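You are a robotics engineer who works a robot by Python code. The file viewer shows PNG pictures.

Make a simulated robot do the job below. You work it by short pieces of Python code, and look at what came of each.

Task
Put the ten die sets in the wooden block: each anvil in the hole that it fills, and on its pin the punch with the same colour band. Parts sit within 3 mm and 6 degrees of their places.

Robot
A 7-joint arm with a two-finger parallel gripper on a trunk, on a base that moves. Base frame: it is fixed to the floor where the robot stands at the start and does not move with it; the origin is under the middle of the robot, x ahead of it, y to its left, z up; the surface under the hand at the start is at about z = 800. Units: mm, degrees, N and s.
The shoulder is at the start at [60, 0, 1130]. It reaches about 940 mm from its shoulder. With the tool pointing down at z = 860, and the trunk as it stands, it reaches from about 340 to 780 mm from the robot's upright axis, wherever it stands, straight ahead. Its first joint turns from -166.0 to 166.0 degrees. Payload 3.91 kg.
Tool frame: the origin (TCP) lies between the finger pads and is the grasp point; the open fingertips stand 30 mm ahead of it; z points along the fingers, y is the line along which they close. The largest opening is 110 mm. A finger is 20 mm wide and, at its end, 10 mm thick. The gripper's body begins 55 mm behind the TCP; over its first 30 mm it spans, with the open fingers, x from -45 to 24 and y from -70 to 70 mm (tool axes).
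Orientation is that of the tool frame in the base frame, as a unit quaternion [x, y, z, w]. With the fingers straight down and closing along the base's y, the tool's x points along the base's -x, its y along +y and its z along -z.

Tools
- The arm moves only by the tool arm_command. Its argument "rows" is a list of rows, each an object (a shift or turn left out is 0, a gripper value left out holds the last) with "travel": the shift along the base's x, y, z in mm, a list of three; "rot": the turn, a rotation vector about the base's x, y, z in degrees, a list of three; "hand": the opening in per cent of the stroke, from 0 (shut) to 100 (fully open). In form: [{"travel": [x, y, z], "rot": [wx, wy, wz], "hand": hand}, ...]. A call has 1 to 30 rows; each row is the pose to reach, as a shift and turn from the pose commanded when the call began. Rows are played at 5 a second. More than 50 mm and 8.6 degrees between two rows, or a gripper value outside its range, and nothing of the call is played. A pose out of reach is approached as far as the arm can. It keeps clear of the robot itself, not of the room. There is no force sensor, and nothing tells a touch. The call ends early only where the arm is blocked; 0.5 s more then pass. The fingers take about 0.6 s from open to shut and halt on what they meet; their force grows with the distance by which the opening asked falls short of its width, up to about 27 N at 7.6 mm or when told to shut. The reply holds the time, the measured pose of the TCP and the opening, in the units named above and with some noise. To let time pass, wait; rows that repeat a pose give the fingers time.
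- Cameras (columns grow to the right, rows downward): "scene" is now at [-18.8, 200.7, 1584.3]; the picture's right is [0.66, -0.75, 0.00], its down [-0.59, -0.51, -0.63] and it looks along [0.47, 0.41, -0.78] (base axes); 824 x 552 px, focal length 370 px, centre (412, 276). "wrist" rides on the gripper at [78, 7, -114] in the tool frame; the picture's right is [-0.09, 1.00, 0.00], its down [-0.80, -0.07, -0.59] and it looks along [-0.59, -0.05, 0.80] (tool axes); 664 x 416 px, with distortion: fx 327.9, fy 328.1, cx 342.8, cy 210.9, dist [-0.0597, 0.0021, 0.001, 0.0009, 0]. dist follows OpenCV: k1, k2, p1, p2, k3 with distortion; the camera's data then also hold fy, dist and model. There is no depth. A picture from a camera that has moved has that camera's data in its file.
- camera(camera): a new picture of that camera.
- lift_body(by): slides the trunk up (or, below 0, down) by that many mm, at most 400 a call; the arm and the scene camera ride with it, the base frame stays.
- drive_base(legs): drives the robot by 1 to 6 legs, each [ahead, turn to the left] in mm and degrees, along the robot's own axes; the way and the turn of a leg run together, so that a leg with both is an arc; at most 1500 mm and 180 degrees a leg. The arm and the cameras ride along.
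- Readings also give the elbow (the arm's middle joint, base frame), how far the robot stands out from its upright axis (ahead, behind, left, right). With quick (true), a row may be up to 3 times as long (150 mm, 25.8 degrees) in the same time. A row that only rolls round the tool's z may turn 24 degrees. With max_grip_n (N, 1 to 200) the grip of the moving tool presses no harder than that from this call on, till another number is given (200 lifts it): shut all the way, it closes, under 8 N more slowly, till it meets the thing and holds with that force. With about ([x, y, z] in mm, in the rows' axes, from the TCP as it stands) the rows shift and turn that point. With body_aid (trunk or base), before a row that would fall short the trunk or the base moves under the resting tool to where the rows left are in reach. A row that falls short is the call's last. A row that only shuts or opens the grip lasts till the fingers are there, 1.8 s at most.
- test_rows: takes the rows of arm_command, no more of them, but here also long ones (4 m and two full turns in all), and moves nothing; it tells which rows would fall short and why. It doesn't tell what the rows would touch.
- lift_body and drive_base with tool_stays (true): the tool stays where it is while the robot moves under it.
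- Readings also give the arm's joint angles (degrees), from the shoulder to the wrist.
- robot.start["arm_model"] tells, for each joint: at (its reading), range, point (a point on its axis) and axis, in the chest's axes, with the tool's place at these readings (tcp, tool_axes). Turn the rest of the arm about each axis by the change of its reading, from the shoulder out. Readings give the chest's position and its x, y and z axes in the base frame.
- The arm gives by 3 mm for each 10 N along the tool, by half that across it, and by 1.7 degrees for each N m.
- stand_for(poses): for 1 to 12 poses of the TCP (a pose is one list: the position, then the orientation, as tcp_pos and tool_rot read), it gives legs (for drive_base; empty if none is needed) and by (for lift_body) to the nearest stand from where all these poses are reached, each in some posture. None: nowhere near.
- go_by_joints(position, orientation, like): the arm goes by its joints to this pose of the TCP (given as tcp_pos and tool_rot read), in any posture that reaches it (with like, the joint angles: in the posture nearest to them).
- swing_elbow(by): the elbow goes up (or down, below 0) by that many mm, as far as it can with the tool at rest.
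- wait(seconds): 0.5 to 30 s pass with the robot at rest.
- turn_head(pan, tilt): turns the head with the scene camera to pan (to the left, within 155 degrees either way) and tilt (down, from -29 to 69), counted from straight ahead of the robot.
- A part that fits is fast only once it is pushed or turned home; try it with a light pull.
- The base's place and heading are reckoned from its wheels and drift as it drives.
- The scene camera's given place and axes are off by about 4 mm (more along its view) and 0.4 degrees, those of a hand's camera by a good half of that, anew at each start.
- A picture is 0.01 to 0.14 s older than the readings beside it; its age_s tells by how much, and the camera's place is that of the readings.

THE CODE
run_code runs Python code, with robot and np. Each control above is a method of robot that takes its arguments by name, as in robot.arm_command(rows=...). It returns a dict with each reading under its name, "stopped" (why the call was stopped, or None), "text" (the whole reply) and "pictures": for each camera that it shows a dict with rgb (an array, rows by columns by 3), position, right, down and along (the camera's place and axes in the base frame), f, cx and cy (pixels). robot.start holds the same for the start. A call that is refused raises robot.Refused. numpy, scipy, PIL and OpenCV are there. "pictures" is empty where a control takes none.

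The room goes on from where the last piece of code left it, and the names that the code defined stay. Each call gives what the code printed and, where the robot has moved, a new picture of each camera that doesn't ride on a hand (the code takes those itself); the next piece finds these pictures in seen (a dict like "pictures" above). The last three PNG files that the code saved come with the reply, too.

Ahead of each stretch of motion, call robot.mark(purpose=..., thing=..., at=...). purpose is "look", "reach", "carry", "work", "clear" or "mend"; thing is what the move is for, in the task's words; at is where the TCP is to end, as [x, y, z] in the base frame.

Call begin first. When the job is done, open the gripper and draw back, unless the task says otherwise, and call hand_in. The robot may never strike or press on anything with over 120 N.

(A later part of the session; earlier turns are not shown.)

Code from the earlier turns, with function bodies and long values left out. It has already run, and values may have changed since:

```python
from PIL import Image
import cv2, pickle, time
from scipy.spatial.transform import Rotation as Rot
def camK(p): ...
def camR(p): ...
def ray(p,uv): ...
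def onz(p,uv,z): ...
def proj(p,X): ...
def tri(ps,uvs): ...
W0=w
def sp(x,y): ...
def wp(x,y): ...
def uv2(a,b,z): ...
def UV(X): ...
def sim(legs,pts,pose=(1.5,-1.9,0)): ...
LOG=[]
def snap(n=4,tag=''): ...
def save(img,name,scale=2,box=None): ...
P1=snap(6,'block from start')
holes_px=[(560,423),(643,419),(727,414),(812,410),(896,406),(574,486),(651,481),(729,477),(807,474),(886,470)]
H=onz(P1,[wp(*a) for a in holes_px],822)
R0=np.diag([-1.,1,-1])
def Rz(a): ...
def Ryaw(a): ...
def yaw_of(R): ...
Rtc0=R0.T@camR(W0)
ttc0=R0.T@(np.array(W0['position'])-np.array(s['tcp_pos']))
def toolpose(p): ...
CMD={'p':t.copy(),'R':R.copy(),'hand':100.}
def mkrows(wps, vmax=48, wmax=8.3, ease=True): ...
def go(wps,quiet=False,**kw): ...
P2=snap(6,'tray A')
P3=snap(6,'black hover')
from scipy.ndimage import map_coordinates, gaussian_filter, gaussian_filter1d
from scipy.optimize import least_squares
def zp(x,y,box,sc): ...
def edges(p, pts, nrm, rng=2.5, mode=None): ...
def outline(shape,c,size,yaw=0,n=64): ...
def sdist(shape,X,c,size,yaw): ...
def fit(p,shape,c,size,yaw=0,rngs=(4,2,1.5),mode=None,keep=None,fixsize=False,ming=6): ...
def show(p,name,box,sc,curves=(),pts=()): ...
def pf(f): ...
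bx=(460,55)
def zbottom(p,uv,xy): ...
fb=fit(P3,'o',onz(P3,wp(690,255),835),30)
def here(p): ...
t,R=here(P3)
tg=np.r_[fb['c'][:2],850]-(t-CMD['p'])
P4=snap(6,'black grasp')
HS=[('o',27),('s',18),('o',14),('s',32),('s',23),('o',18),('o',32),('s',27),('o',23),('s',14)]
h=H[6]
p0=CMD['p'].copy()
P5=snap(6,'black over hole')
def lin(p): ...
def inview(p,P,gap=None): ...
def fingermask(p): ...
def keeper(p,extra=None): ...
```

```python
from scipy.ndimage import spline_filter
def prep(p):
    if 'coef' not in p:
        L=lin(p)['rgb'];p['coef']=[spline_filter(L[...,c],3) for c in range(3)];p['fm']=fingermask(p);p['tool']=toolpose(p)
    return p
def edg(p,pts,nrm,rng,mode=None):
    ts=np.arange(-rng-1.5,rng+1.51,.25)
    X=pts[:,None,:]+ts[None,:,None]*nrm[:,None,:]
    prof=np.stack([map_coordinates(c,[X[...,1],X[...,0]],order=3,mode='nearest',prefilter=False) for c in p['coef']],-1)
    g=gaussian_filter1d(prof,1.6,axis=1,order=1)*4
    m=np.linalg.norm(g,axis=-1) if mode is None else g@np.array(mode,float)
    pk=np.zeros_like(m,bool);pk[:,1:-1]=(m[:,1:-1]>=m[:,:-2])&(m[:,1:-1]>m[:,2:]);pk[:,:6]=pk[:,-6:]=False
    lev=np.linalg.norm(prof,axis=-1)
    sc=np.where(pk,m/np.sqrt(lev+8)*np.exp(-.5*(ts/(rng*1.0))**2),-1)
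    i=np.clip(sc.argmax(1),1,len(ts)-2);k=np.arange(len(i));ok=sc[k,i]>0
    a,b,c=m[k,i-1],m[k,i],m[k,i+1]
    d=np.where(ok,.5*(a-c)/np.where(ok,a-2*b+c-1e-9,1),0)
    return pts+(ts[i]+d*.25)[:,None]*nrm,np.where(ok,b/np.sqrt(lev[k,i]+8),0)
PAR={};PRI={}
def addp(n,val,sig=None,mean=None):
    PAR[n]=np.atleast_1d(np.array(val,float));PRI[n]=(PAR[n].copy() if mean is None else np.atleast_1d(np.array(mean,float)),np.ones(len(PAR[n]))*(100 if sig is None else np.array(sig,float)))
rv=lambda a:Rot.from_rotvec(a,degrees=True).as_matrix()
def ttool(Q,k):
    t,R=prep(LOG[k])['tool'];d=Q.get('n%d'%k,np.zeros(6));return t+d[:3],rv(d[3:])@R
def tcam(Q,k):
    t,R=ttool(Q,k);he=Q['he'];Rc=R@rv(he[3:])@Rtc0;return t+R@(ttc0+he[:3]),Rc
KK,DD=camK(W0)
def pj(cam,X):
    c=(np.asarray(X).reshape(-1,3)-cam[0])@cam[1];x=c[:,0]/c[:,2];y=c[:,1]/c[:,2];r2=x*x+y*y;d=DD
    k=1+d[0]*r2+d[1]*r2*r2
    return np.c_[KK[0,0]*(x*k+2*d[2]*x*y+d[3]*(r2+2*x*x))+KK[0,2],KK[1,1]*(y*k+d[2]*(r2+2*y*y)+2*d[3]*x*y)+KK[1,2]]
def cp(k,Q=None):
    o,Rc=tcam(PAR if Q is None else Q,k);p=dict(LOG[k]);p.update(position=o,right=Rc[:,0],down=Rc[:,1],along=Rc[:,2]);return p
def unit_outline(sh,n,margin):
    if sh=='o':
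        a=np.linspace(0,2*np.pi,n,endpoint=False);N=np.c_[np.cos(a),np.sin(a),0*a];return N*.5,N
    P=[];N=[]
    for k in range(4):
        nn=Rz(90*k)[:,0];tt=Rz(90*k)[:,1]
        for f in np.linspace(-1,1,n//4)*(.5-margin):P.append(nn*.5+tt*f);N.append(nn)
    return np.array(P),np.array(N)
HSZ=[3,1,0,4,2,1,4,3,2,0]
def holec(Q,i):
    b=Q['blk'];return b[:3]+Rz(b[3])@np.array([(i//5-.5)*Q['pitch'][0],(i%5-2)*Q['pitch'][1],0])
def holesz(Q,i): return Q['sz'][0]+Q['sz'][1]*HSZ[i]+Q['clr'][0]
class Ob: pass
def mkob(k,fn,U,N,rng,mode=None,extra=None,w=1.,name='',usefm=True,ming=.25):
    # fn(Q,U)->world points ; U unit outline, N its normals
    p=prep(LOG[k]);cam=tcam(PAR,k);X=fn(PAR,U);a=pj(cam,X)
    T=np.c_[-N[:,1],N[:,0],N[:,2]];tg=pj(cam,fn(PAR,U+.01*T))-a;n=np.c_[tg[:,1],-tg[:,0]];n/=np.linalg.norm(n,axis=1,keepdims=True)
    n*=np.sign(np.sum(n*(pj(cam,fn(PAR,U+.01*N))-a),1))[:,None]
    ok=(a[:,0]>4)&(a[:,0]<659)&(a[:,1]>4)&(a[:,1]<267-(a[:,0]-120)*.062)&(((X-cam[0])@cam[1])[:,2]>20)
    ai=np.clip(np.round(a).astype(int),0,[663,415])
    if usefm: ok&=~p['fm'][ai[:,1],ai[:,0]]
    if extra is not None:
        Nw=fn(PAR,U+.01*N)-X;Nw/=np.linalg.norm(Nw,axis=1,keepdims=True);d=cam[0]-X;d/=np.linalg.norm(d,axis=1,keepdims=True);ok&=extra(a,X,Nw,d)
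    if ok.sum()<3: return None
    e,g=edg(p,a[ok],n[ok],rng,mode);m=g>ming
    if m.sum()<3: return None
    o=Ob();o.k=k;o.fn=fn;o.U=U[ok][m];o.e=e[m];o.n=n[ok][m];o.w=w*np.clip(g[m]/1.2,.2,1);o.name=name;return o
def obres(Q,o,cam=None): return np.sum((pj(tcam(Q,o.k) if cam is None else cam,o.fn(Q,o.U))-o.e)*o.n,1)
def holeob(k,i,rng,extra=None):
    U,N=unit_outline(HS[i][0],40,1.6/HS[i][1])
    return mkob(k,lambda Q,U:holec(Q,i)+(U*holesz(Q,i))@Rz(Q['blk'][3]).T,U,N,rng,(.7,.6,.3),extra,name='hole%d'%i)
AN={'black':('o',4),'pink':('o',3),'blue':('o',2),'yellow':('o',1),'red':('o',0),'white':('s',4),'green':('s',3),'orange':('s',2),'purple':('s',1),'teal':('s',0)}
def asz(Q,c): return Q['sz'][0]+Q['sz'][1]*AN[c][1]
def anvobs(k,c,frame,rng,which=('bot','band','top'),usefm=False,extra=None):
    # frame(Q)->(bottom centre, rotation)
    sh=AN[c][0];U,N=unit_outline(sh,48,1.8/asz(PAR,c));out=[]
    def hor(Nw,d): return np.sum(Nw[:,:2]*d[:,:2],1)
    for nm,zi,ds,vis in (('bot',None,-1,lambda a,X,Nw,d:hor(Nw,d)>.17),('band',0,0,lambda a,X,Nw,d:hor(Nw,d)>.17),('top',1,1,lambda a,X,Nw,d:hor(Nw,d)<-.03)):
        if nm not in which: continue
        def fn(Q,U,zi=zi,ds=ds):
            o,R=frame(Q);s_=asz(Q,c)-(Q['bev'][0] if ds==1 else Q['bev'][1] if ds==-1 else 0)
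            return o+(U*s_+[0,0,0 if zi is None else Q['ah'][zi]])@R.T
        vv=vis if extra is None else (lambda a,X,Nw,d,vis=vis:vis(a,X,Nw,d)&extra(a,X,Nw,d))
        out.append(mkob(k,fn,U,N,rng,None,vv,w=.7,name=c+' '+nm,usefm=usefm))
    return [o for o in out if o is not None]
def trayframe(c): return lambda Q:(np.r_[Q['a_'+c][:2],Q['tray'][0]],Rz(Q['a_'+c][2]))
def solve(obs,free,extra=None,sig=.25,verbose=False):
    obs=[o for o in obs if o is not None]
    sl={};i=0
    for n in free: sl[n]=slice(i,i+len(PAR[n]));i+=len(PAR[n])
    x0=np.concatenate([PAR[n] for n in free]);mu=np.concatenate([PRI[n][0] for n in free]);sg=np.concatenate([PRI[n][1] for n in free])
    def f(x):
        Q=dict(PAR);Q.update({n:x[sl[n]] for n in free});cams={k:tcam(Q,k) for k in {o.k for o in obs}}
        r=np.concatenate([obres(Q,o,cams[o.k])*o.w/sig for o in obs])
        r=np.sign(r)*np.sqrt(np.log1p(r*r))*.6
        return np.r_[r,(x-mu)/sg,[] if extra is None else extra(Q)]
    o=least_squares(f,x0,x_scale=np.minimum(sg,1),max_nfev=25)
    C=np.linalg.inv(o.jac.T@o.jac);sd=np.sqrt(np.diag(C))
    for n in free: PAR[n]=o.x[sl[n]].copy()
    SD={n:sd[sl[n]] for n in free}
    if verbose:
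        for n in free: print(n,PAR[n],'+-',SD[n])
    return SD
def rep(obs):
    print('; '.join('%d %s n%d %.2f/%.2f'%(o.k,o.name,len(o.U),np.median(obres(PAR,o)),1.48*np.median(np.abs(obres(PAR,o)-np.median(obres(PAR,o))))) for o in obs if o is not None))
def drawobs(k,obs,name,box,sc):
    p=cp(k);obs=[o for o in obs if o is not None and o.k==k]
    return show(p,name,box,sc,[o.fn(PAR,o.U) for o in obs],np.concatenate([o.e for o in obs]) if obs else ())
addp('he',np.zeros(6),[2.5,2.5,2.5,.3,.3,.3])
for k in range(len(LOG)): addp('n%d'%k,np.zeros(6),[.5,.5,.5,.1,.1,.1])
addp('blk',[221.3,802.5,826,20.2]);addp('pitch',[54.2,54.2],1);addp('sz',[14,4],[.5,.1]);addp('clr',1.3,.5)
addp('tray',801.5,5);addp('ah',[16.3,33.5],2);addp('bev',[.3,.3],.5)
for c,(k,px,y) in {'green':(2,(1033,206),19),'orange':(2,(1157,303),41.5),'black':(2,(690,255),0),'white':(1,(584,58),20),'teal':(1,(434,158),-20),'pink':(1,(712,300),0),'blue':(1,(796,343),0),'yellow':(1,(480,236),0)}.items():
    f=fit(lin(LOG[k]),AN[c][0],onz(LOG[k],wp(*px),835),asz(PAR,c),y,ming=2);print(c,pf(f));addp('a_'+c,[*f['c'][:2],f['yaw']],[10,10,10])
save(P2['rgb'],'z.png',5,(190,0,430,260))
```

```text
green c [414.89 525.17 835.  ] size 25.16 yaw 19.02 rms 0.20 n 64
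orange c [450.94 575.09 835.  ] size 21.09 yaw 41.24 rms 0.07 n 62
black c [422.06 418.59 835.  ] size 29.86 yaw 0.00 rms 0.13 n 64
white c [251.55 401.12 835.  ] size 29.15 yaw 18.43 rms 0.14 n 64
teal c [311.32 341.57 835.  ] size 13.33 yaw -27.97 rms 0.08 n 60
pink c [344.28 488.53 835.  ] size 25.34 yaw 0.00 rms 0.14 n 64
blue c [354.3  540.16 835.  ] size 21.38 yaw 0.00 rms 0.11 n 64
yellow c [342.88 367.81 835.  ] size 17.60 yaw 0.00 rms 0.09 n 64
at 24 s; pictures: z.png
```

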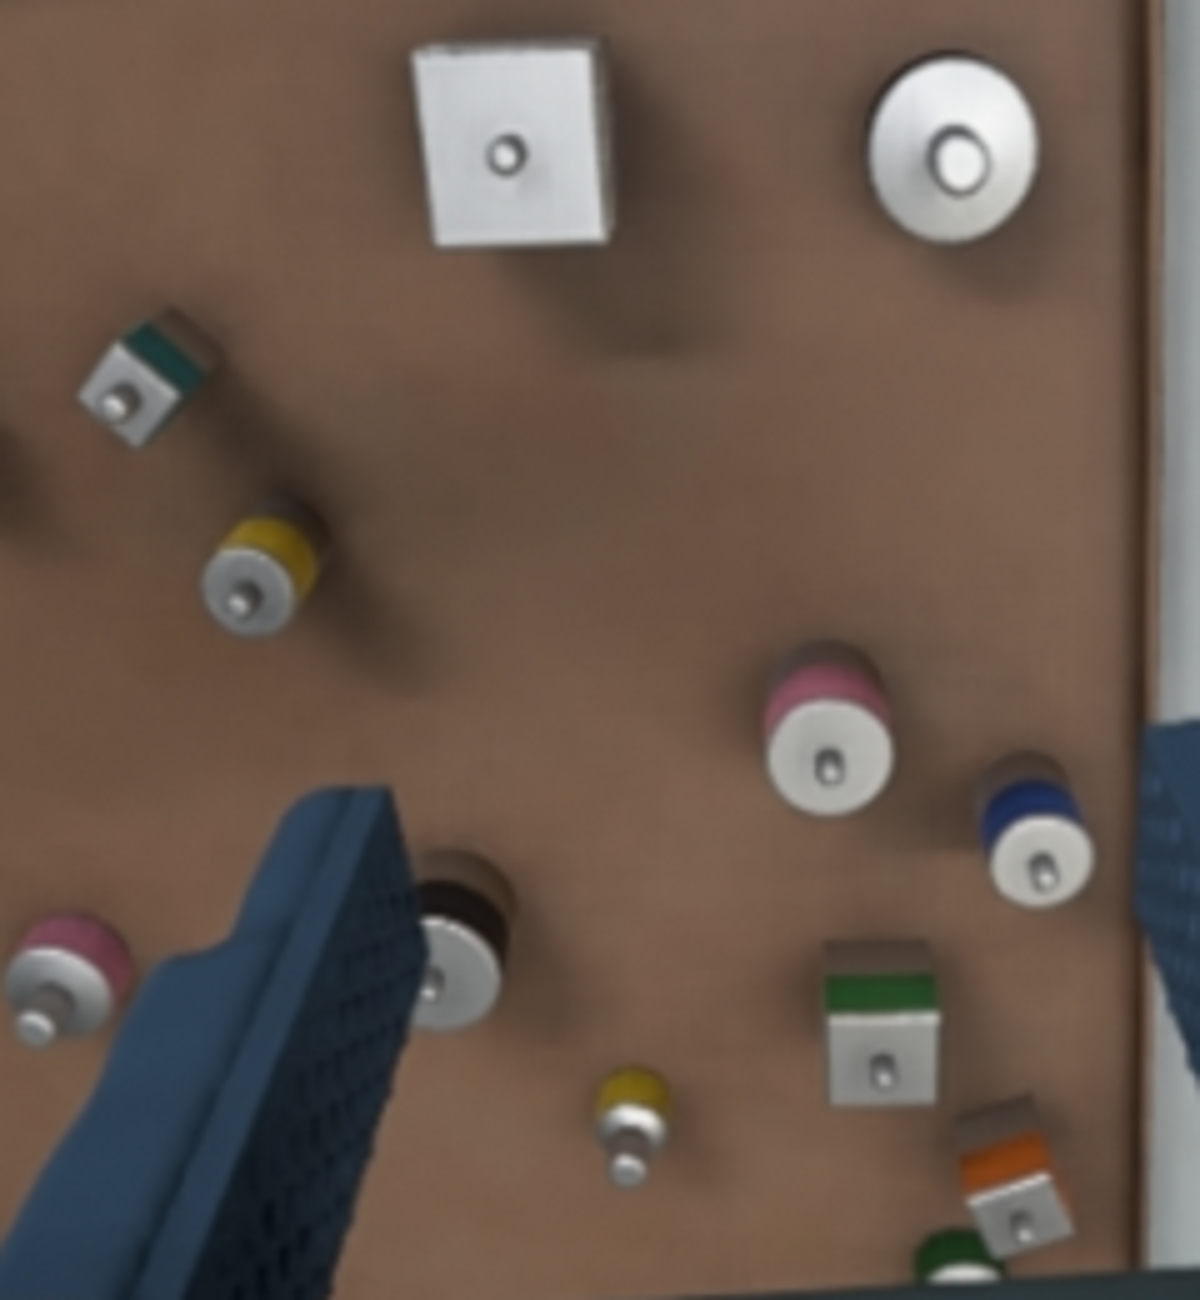

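```python
def handframe(k,name):
    # bottom centre in the tool frame, yaw and tilt
    def fr(Q):
        t,R=ttool(Q,k);h=Q[name];return t+R@h[:3],R@R0.T@rv([h[4],h[5],0])@Rz(h[3])
    return fr
addp('h_black',[-1.5,0,49.4,0,0,0],[3,1,3,.01,.15,.15])
VIEW={0:['white','pink','yellow','black'],1:['white','teal','yellow','pink','blue','green','orange'],2:['black','green','orange'],3:['green','orange']}
HV={0:range(10),1:(0,1,5,6),4:(0,1,2,3,4,5,7,8,9)}
def allobs(rng):
    obs=[]
    for k,ids in HV.items(): obs+=[holeob(k,i,rng) for i in ids]
    obs.append(holeob(4,6,rng,lambda a,X,Nw,d:a[:,1]<124))
    for k,cs in VIEW.items():
        for c in cs: obs+=anvobs(k,c,trayframe(c),rng)
    for k in (3,4): obs+=anvobs(k,'black',handframe(k,'h_black'),rng,extra=lambda a,X,Nw,d:np.abs(Nw@prep(LOG[k])['tool'][1][:,1])<.93)
    return [o for o in obs if o is not None]
def ex(Q):
    o,R=handframe(3,'h_black')(Q);return [(o[2]-Q['tray'][0])/.15,(o[0]-Q['a_black'][0])/.3]
free=list(PAR)
t0=time.time()
for rng in (3.5,2,1.3):
    obs=allobs(rng);SD=solve(obs,free,ex,sig=.6 if rng>3 else .25,verbose=rng<1.5)
rep(obs);print(time.time()-t0)
drawobs(3,obs,'a.png',(290,70,664,250),4);drawobs(4,obs,'b.png',(230,0,660,230),3);drawobs(2,obs,'c.png',(300,50,620,200),4);
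```

```text
he [ 0.25 -0.46  1.91  0.04  0.3  -0.07] +- [0.88 0.7  1.81 0.06 0.07 0.09]
n0 [-0.24  0.02  0.06 -0.05 -0.02  0.07] +- [0.44 0.43 0.38 0.07 0.07 0.06]
n1 [ 0.27 -0.06  0.26  0.03 -0.05 -0.08] +- [0.37 0.34 0.37 0.07 0.08 0.06]
n2 [-0.93 -0.11  0.08  0.05  0.06  0.01] +- [0.35 0.35 0.37 0.09 0.09 0.08]
n3 [ 0.66  0.33 -0.19 -0.03 -0.01 -0.  ] +- [0.36 0.36 0.36 0.08 0.09 0.09]
n4 [ 0.3  -0.14 -0.23  0.01  0.    0.01] +- [0.42 0.41 0.33 0.07 0.07 0.06]
blk [220.85 800.66 823.29  20.29] +- [0.98 0.85 1.84 0.09]
pitch [54.04 54.03] +- [0.09 0.08]
sz [13.77  3.99] +- [0.19 0.02]
clr [1.53] +- [0.19]
tray [803.45] +- [1.84]
ah [16.07 33.65] +- [0.22 0.24]
bev [0.74 0.61] +- [0.27 0.22]
a_green [410.97 522.14  18.5 ] +- [1.01 0.84 0.29]
a_orange [446.57 571.39  40.61] +- [1.08 0.92 0.65]
a_black [418.1  418.17   0.05] +- [ 1.01  0.8  10.  ]
a_white [249.78 400.52  18.07] +- [0.88 0.71 0.59]
a_teal [308.95 341.44 -28.14] +- [0.94 0.75 1.62]
a_pink [341.33 486.49  -5.24] +- [0.95 0.78 3.71]
a_blue [351.1  537.31  -0.01] +- [ 0.96  0.82 10.  ]
a_yellow [340.11 367.5    0.02] +- [ 0.96  0.76 10.  ]
h_black [ 3.13 -0.51 47.22 -0.   -0.03 -0.1 ] +- [0.96 0.72 1.81 0.01 0.14 0.14]
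0 hole0 n40 0.04/0.06; 0 hole1 n40 -0.10/0.13; 0 hole2 n40 0.03/0.06; 0 hole3 n40 -0.13/0.17; 0 hole4 n40 -0.02/0.16; 0 hole5 n40 0.10/0.06; 0 hole6 n40 0.09/0.10; 0 hole7 n40 -0.05/0.10; 0 hole8 n40 0.01/0.06; 0 hole9 n40 -0.09/0.20; 1 hole0 n40 0.00/0.08; 1 hole1 n40 -0.03/0.10; 1 hole5 n40 0.02/0.06; 1 hole6 n40 0.04/0.07; 4 hole0 n16 0.03/0.13; 4 hole1 n40 -0.05/0.10; 4 hole2 n40 0.03/0.09; 4 hole3 n40 -0.05/0.06; 4 hole4 n40 -0.01/0.06; 4 hole5 n40 0.06/0.11; 4 hole7 n37 -0.09/0.09; 4 hole8 n40 0.04/0.06; 4 hole9 n40 -0.03/0.07; 4 hole6 n18 0.06/0.06; 0 white bot n16 -0.25/0.36; 0 white band n24 0.19/0.17; 0 white top n24 0.01/0.09; 0 pink bot n19 0.20/0.25; 0 pink band n15 -0.20/0.12; 0 pink top n23 -0.04/0.14; 0 yellow bot n20 0.00/0.11; 0 yellow band n20 -0.16/0.13; 0 yellow top n24 -0.18/0.29; 0 black bot n17 -0.00/0.15; 0 black band n20 -0.17/0.14; 0 black top n7 -0.22/0.07; 1 white top n24 0.02/0.07; 1 teal bot n12 -0.13/0.06; 1 teal band n12 0.08/0.04; 1 teal top n21 -0.01/0.09; 1 yellow bot n16 -0.24/0.24; 1 yellow band n17 0.08/0.25; 1 yellow top n24 -0.05/0.15; 1 pink bot n16 -0.10/0.16; 1 pink band n12 0.09/0.24; 1 pink top n24 0.03/0.06; 1 blue bot n18 0.19/0.22; 1 blue band n18 -0.13/0.11; 1 blue top n24 0.01/0.07; 1 green bot n12 0.05/0.09; 1 green band n12 0.17/0.07; 1 green top n24 0.02/0.10; 1 orange bot n12 -0.22/0.15; 1 orange band n5 0.35/0.29; 1 orange top n22 0.05/0.13; 2 black bot n12 0.10/0.08; 2 black band n13 0.01/0.14; 2 black top n26 -0.02/0.11; 2 green bot n24 -0.08/0.18; 2 green band n24 0.17/0.13; 2 green top n24 0.08/0.14; 2 orange bot n12 -0.06/0.10; 2 orange band n8 0.79/0.70; 2 orange top n24 0.06/0.10; 3 green bot n23 -0.21/0.22; 3 green band n24 0.08/0.12; 3 green top n24 -0.02/0.15; 3 orange bot n9 0.12/0.52; 3 orange band n12 0.02/0.10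; 3 orange top n6 -0.06/0.13; 3 black bot n13 0.20/0.23; 3 black band n15 -0.27/0.29; 3 black top n18 -0.79/1.07; 4 black bot n14 0.35/0.27; 4 black band n15 -0.29/0.25; 4 black top n19 -1.06/0.73
111.68835830688477
at 24 s; pictures: a.png, b.png, c.png
```

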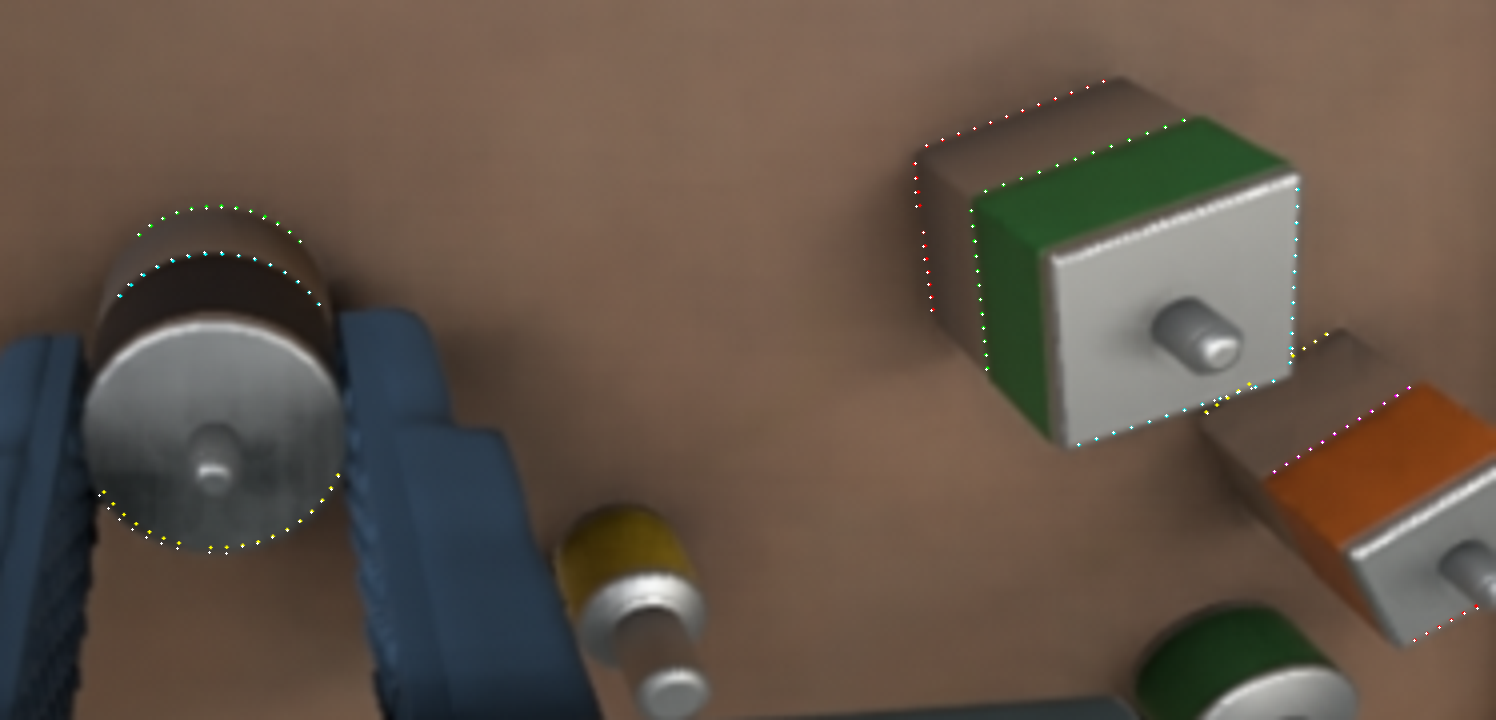

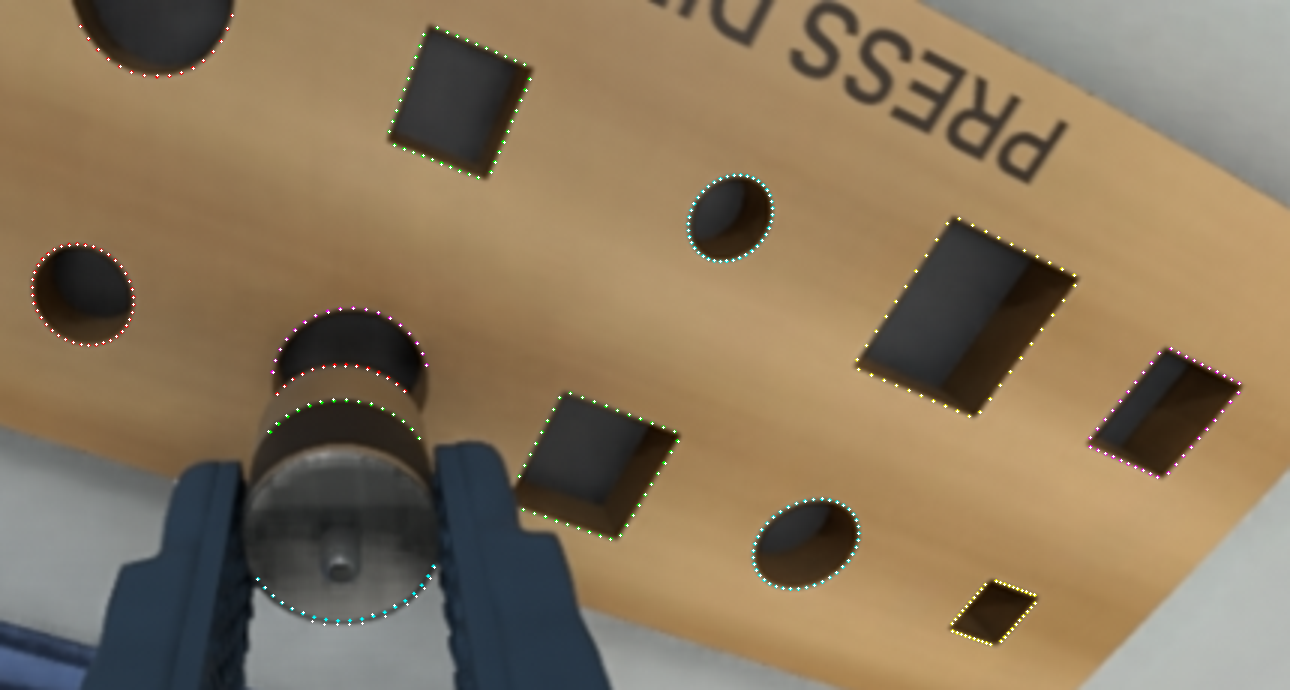

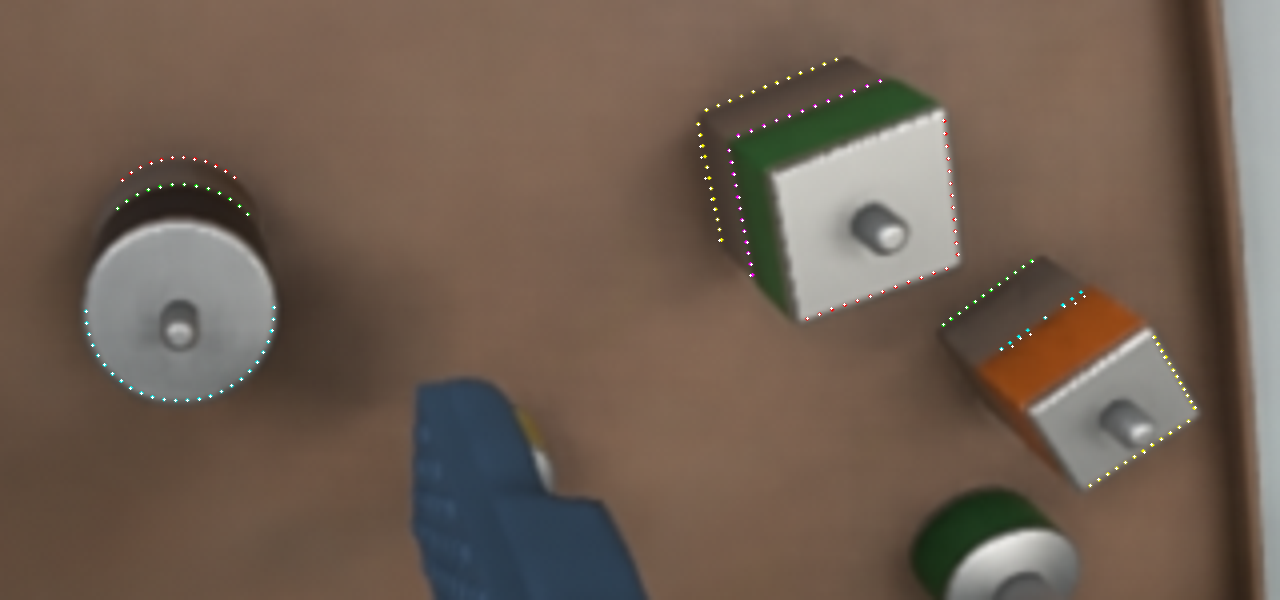

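```python
def anvobs(k,c,frame,rng,which=('bot','band','top'),usefm=False,extra=None,bi=0):
    sh=AN[c][0];U,N=unit_outline(sh,64,1.8/asz(PAR,c));out=[]
    def hor(Nw,d): return np.sum(Nw[:,:2]*d[:,:2],1)/np.linalg.norm(d[:,:2],axis=1)*np.minimum(1,np.linalg.norm(d[:,:2],axis=1)/.35)
    for nm,zi,ds,vis in (('bot',None,1,lambda a,X,Nw,d:hor(Nw,d)>.3),('band',0,2,lambda a,X,Nw,d:hor(Nw,d)>.3),('top',1,0 if bi==0 else 3,lambda a,X,Nw,d:hor(Nw,d)<-.05)):
        if nm not in which: continue
        def fn(Q,U,zi=zi,ds=ds):
            o,R=frame(Q);s_=asz(Q,c)-Q['bev'][ds]
            return o+(U*s_+[0,0,0 if zi is None else Q['ah'][zi]])@R.T
        vv=vis if extra is None else (lambda a,X,Nw,d,vis=vis:vis(a,X,Nw,d)&extra(a,X,Nw,d))
        out.append(mkob(k,fn,U,N,rng,None,vv,w=.7,name=c+' '+nm,usefm=usefm))
    return [o for o in out if o is not None]
addp('bev',[.9,.8,0,.2],[.5,.5,.15,.5]);PRI['sz']=(np.array([14.,4]),np.array([.02,.005]));PRI['pitch']=(np.array([54.,54]),np.array([.01,.01]));PAR['sz']=np.array([14.,4]);PAR['clr'][0]=1.3
PRI['h_black']=(PRI['h_black'][0],np.array([5,2,5,.01,1,1]))
def heldobs(k,c,name,rng,lim=.95): return anvobs(k,c,handframe(k,name),rng,bi=1,extra=lambda a,X,Nw,d:np.abs(Nw@prep(LOG[k])['tool'][1][:,1])<lim)
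def offs(k,name,target):
    o,R=handframe(k,name)(PAR);t,Rt=ttool(PAR,k);d=target-o
    print('  target-part world',d,'tool',d@Rt,'part tilt',Rot.from_matrix(R@Rz(-yaw_of(R@R0))).as_rotvec(degrees=True)[:2]);return d
addp('n3',PAR['n3'],[.5,.5,.5,.1,.1,.1],np.zeros(6))
for rng in (2,1.3):
    obs=[o for k in (2,3) for c in VIEW[k] for o in anvobs(k,c,trayframe(c),rng)]+heldobs(3,'black','h_black',rng)+heldobs(4,'black','h_black',rng)
    SD=solve(obs,['h_black','bev','ah','n2','n3','a_green','a_orange','a_black'],lambda Q:[(handframe(3,'h_black')(Q)[0][2]-Q['tray'][0])/.15],verbose=rng<1.5)
rep(obs);offs(4,'h_black',holec(PAR,6));print(handframe(3,'h_black')(PAR)[0])
a=drawobs(3,obs,None,(300,110,390,215),8);b=drawobs(4,obs,None,(300,110,390,215),8);Image.fromarray(np.hstack([a,b])).save('a.png')
for z in (-1,0,1):
    old=PAR['h_black'].copy();pr=PRI['h_black']
    m=pr[0].copy();sg=pr[1].copy();m[2]=old[2]+z;sg[2]=.01;PRI['h_black']=(m,sg)
    ob=[o for o in obs if o.k==4];solve(ob,['h_black']);print(z,PAR['h_black']);rep(ob);offs(4,'h_black',holec(PAR,6))
    PAR['h_black']=old;PRI['h_black']=pr
```

```text
h_black [ 2.87 -0.63 47.08  0.    0.15 -1.08] +- [0.22 0.13 0.38 0.01 0.36 0.37]
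bev [ 1.25  0.63 -0.03 -0.46] +- [0.21 0.25 0.13 0.24]
ah [16.25 33.73] +- [0.25 0.25]
n2 [-0.72 -0.2   0.08  0.02  0.06  0.04] +- [0.38 0.37 0.42 0.09 0.09 0.1 ]
n3 [ 0.75  0.22 -0.28  0.01 -0.01 -0.04] +- [0.38 0.37 0.36 0.09 0.09 0.1 ]
a_green [411.15 522.12  18.52] +- [0.41 0.43 0.25]
a_orange [446.68 571.36  40.64] +- [0.48 0.52 0.62]
a_black [418.45 418.03   0.05] +- [ 0.42  0.38 10.  ]
2 black bot n21 0.04/0.10; 2 black band n21 -0.08/0.11; 2 black top n35 -0.04/0.16; 2 green bot n32 -0.03/0.22; 2 green band n32 0.11/0.13; 2 green top n32 0.06/0.10; 2 orange bot n16 -0.04/0.12; 2 orange band n13 1.08/0.46; 2 orange top n32 0.09/0.13; 3 green bot n31 -0.13/0.23; 3 green band n32 0.02/0.13; 3 green top n32 -0.01/0.14; 3 orange bot n11 0.24/0.70; 3 orange band n16 -0.08/0.14; 3 orange top n7 -0.09/0.06; 3 black bot n20 -0.05/0.22; 3 black band n22 -0.07/0.14; 3 black top n25 0.34/0.64; 4 black bot n22 0.10/0.19; 4 black band n22 -0.12/0.14; 4 black top n25 -0.16/0.12
  target-part world [ -1.29   1.1  -26.8 ] tool [ 0.1   1.72 26.8 ] part tilt [ 0.77 -0.66]
[418.27 417.46 803.49]
-1 [ 3.16 -0.64 46.08  0.   -0.07 -1.63]
4 black bot n22 0.05/0.16; 4 black band n22 0.08/0.13; 4 black top n25 0.15/0.10
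  target-part world [ -1.09   1.31 -27.8 ] tool [-0.19  1.73 27.8 ] part tilt [ 1.01 -1.19]
0 [ 2.87 -0.68 47.08 -0.   -0.03 -0.97]
4 black bot n22 0.07/0.17; 4 black band n22 -0.17/0.15; 4 black top n25 -0.09/0.12
  target-part world [ -1.33   1.13 -26.8 ] tool [ 0.11  1.77 26.8 ] part tilt [ 0.57 -0.7 ]
1 [ 2.55 -0.71 48.08 -0.    0.02 -0.21]
4 black bot n22 0.05/0.18; 4 black band n22 -0.50/0.16; 4 black top n25 -0.24/0.12
  target-part world [ -1.58   0.93 -25.8 ] tool [ 0.43  1.8  25.8 ] part tilt [ 0.06 -0.12]
at 24 s; pictures: a.png
```

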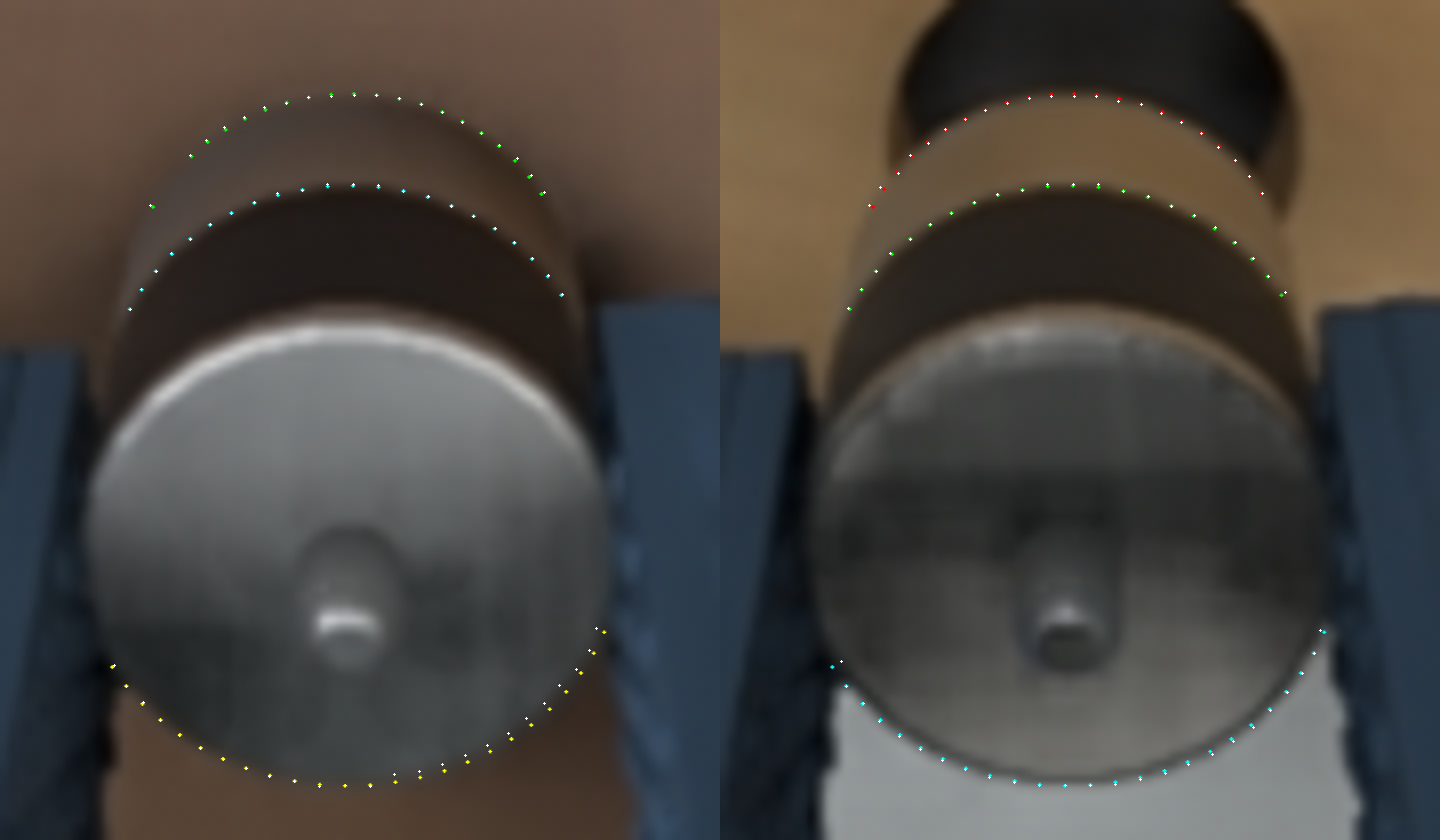

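```python
def newpic(tag,n=6):
    p=snap(n,tag);k=len(LOG)-1;addp('n%d'%k,np.zeros(6),[.7,.7,.7,.12,.12,.12]);prep(p);return k
d=offs(4,'h_black',holec(PAR,6))
tg=CMD['p']+d+[0,0,2.5]
r=go([(tg+[0,0,5],45,0,22),(tg,45,0,5)])
k=newpic('black mouth');here(LOG[k])
def occl(k,c,name):
    # mask of the held part
    o,R=handframe(k,name)(PAR);U,_=unit_outline(AN[c][0],32,0);s_=asz(PAR,c)
    X=np.r_[o+(U*s_)@R.T,o+(U*s_+[0,0,34])@R.T];m=np.zeros((416,664),np.uint8)
    cv2.fillConvexPoly(m,cv2.convexHull(np.round(pj(tcam(PAR,k),X)).astype(np.int32)),1);m=cv2.dilate(m,np.ones((7,7),np.uint8))>0
    return m
def notin(m): return lambda a,X,Nw,d:~m[np.clip(np.round(a[:,1]).astype(int),0,415),np.clip(np.round(a[:,0]).astype(int),0,663)]
m=occl(k,'black','h_black')
for rng in (3,1.5):
    obs=[holeob(k,i,rng,notin(m)) for i in range(10)]+heldobs(k,'black','h_black',rng);solve(obs,['n%d'%k],verbose=True)
rep(obs);offs(k,'h_black',holec(PAR,6));print('true-cmd',ttool(PAR,k)[0]-CMD['p'])
show(cp(k),'a.png',(290,95,400,215),9,[holec(PAR,6)+unit_outline('o',60,0)[0]*31.3]);
```

```text
target-part world [ -1.29   1.1  -26.8 ] tool [ 0.1   1.72 26.8 ] part tilt [ 0.77 -0.66]
t 24.4 n 2 tcp [267.8, 760.4, 873.9] err [ 0.01 -1.46  1.2 ] rot err [-0.15  0.06 -0.08] gap 28.8 stopped None J [-25.0, 46.8, 6.1, 103.5, -9.1, 30.3, 13.7] elbow [153.6, 586.7, 1362.1]
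 cam-tool [267.3  761.86 873.04] yaw 44.97 tilt [-0.12  0.05] minus cmd [-0.48 -0.    0.34] -0.03
n5 [-0.12 -0.74  0.14  0.05 -0.05 -0.02] +- [0.06 0.04 0.08 0.04 0.06 0.02]
n5 [-0.1  -0.75  0.12  0.06 -0.04 -0.02] +- [0.06 0.04 0.08 0.04 0.06 0.02]
5 hole0 n17 0.08/0.17; 5 hole1 n40 -0.07/0.10; 5 hole2 n40 0.04/0.09; 5 hole3 n40 -0.02/0.07; 5 hole4 n31 -0.02/0.05; 5 hole5 n40 0.10/0.13; 5 hole7 n32 -0.08/0.09; 5 hole8 n40 0.06/0.06; 5 hole9 n40 -0.05/0.07; 5 black bot n22 0.23/0.12; 5 black band n22 -0.06/0.15; 5 black top n25 -0.17/0.17
  target-part world [-0.67  0.77 -2.79] tool [-0.08  1.02  2.79] part tilt [ 0.81 -0.65]
true-cmd [-0.59 -0.75  0.46]
at 24 s; pictures: scene, a.png
```

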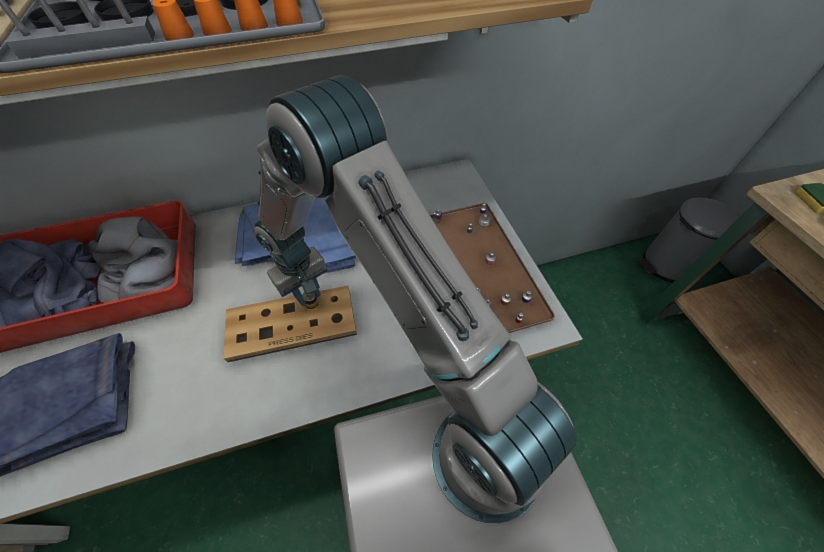

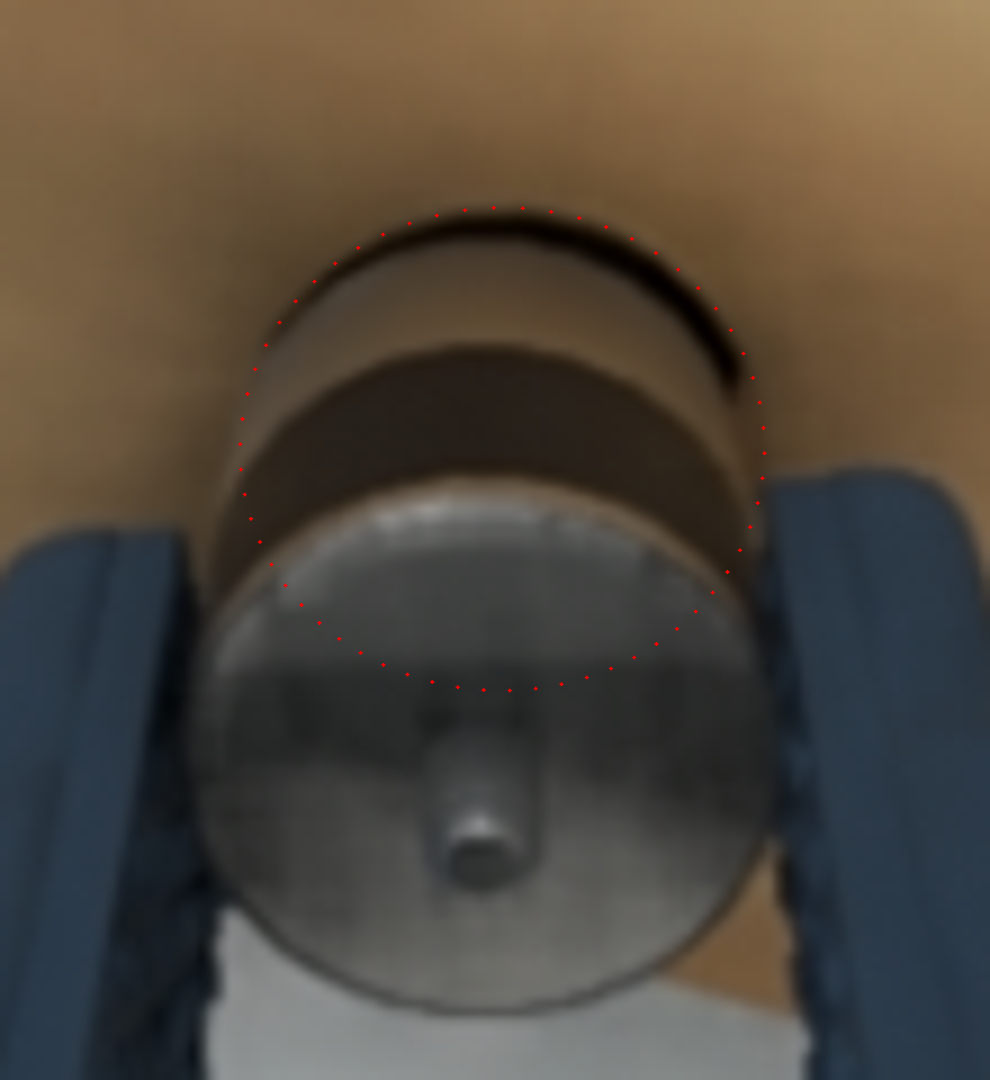

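```python
addp('dep',14,5)
def floorob(k,i,rng):
    U,N=unit_outline(HS[i][0],40,.3)
    return mkob(k,lambda Q,U:holec(Q,i)+(U*holesz(Q,i))@Rz(Q['blk'][3]).T-[0,0,Q['dep'][0]],U,N,rng,(.7,0,-.7),lambda a,X,Nw,d:np.sum(Nw*d,1)<-.2,name='floor%d'%i,ming=.1)
for rng in (4,2):
    obs=[floorob(kk,i,rng) for kk in(4,5) for i in (3,7,4)];solve(obs,['dep'],verbose=True)
rep(obs)
d=offs(k,'h_black',holec(PAR,6))
tg=CMD['p']+[d[0],d[1],-1.3]
r=go([(tg,45,0)])
k=newpic('black mouth2');here(LOG[k])
m=occl(k,'black','h_black')
for rng in (3,1.5):
    obs=[holeob(k,i,rng,notin(m)) for i in range(10)]+heldobs(k,'black','h_black',rng);solve(obs,['n%d'%k],verbose=True)
offs(k,'h_black',holec(PAR,6));print('true-cmd',ttool(PAR,k)[0]-CMD['p'])
show(cp(k),'a.png',(290,95,400,215),9,[holec(PAR,6)+unit_outline('o',60,0)[0]*31.3]);
```

```text
dep [15.21] +- [0.3]
dep [15.63] +- [0.29]
4 floor3 n10 0.66/0.20; 4 floor7 n20 -0.04/0.59; 4 floor4 n10 -1.73/0.57; 5 floor3 n10 0.60/0.30; 5 floor7 n14 0.35/0.72; 5 floor4 n10 -1.56/0.63
  target-part world [-0.67  0.77 -2.79] tool [-0.08  1.02  2.79] part tilt [ 0.81 -0.65]
t 24.8 n 1 tcp [265.9, 762.1, 874.0] err [-1.22 -0.53  2.6 ] rot err [-0.15  0.06 -0.08] gap 28.8 stopped None J [-25.2, 46.9, 6.1, 103.4, -9.1, 30.2, 13.9] elbow [151.6, 586.7, 1362.2]
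 cam-tool [265.33 762.22 872.33] yaw 45.05 tilt [-0.13  0.05] minus cmd [-1.78 -0.41  0.93] 0.05
n6 [ 0.79  0.   -0.29  0.07 -0.04 -0.09] +- [0.06 0.04 0.08 0.04 0.06 0.02]
n6 [ 0.79 -0.01 -0.28  0.06 -0.04 -0.09] +- [0.06 0.04 0.08 0.04 0.06 0.02]
  target-part world [ 0.41 -0.33 -1.69] tool [-0.06 -0.52  1.69] part tilt [ 0.8  -0.65]
true-cmd [-1.   -0.42  0.65]
at 25 s; pictures: scene, a.png
```

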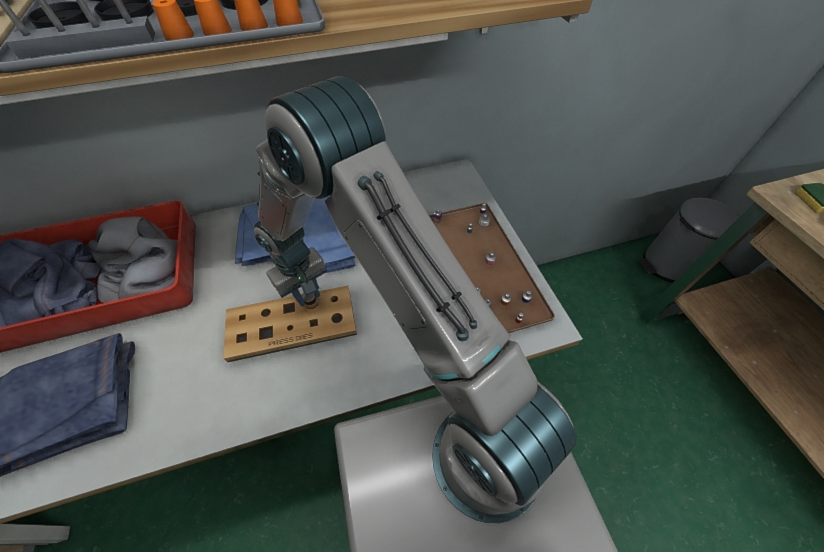

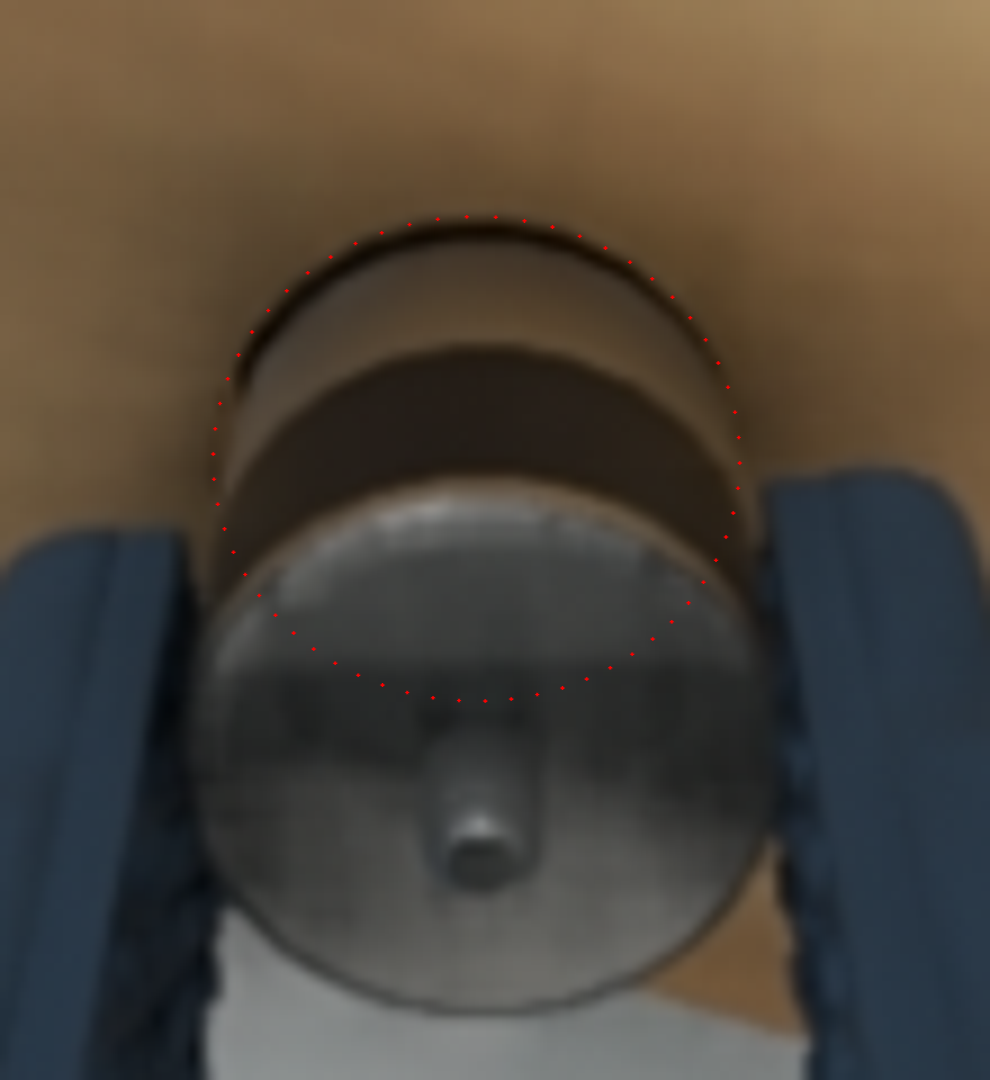

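```python
q_=snap(2);LOG.pop();print('drift since',np.array(q_['position'])-LOG[k]['position'],np.std(q_['rgb']-LOG[k]['rgb']))
d=offs(k,'h_black',holec(PAR,6))
p0=CMD['p'].copy()
tg=p0+[d[0],d[1],d[2]-7]
r=go([(p0+[d[0],d[1],-1],45,0),(tg,45,0,4)])
k=newpic('black in');here(LOG[k])
m=occl(k,'black','h_black')
for rng in (3,1.5):
    obs=[holeob(k,i,rng,notin(m)) for i in range(10)];solve(obs,['n%d'%k],verbose=True)
offs(k,'h_black',holec(PAR,6));print('true-cmd',ttool(PAR,k)[0]-CMD['p'])
ob=heldobs(k,'black','h_black',1.5);rep(ob)
drawobs(k,ob[1:],'a.png',(290,95,400,215),9);
```

```text
drift since [ 0. -0.  0.] 0.6901799
  target-part world [ 0.41 -0.33 -1.69] tool [-0.06 -0.52  1.69] part tilt [ 0.8  -0.65]
t 25.8 n 3 tcp [266.8, 761.1, 863.6] err [-0.73 -1.21  0.88] rot err [-0.15  0.06 -0.08] gap 28.8 stopped None J [-25.2, 48.2, 5.9, 103.0, -9.2, 29.4, 13.9] elbow [155.4, 588.6, 1355.6]
 cam-tool [266.79 762.86 863.84] yaw 44.92 tilt [-0.09  0.08] minus cmd [-0.74  0.55  1.12] -0.08
n7 [ 0.51 -0.23 -1.2  -0.   -0.04  0.04] +- [0.05 0.04 0.07 0.04 0.06 0.02]
n7 [ 0.51 -0.23 -1.2   0.   -0.05  0.04] +- [0.05 0.04 0.07 0.04 0.06 0.02]
  target-part world [-0.76 -0.72  7.73] tool [ 1.06  0.02 -7.73] part tilt [ 0.78 -0.64]
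true-cmd [-0.23  0.32 -0.08]
7 black bot n17 0.80/0.77; 7 black band n22 -0.05/0.14; 7 black top n25 -0.21/0.19
at 26 s; pictures: scene, a.png
```

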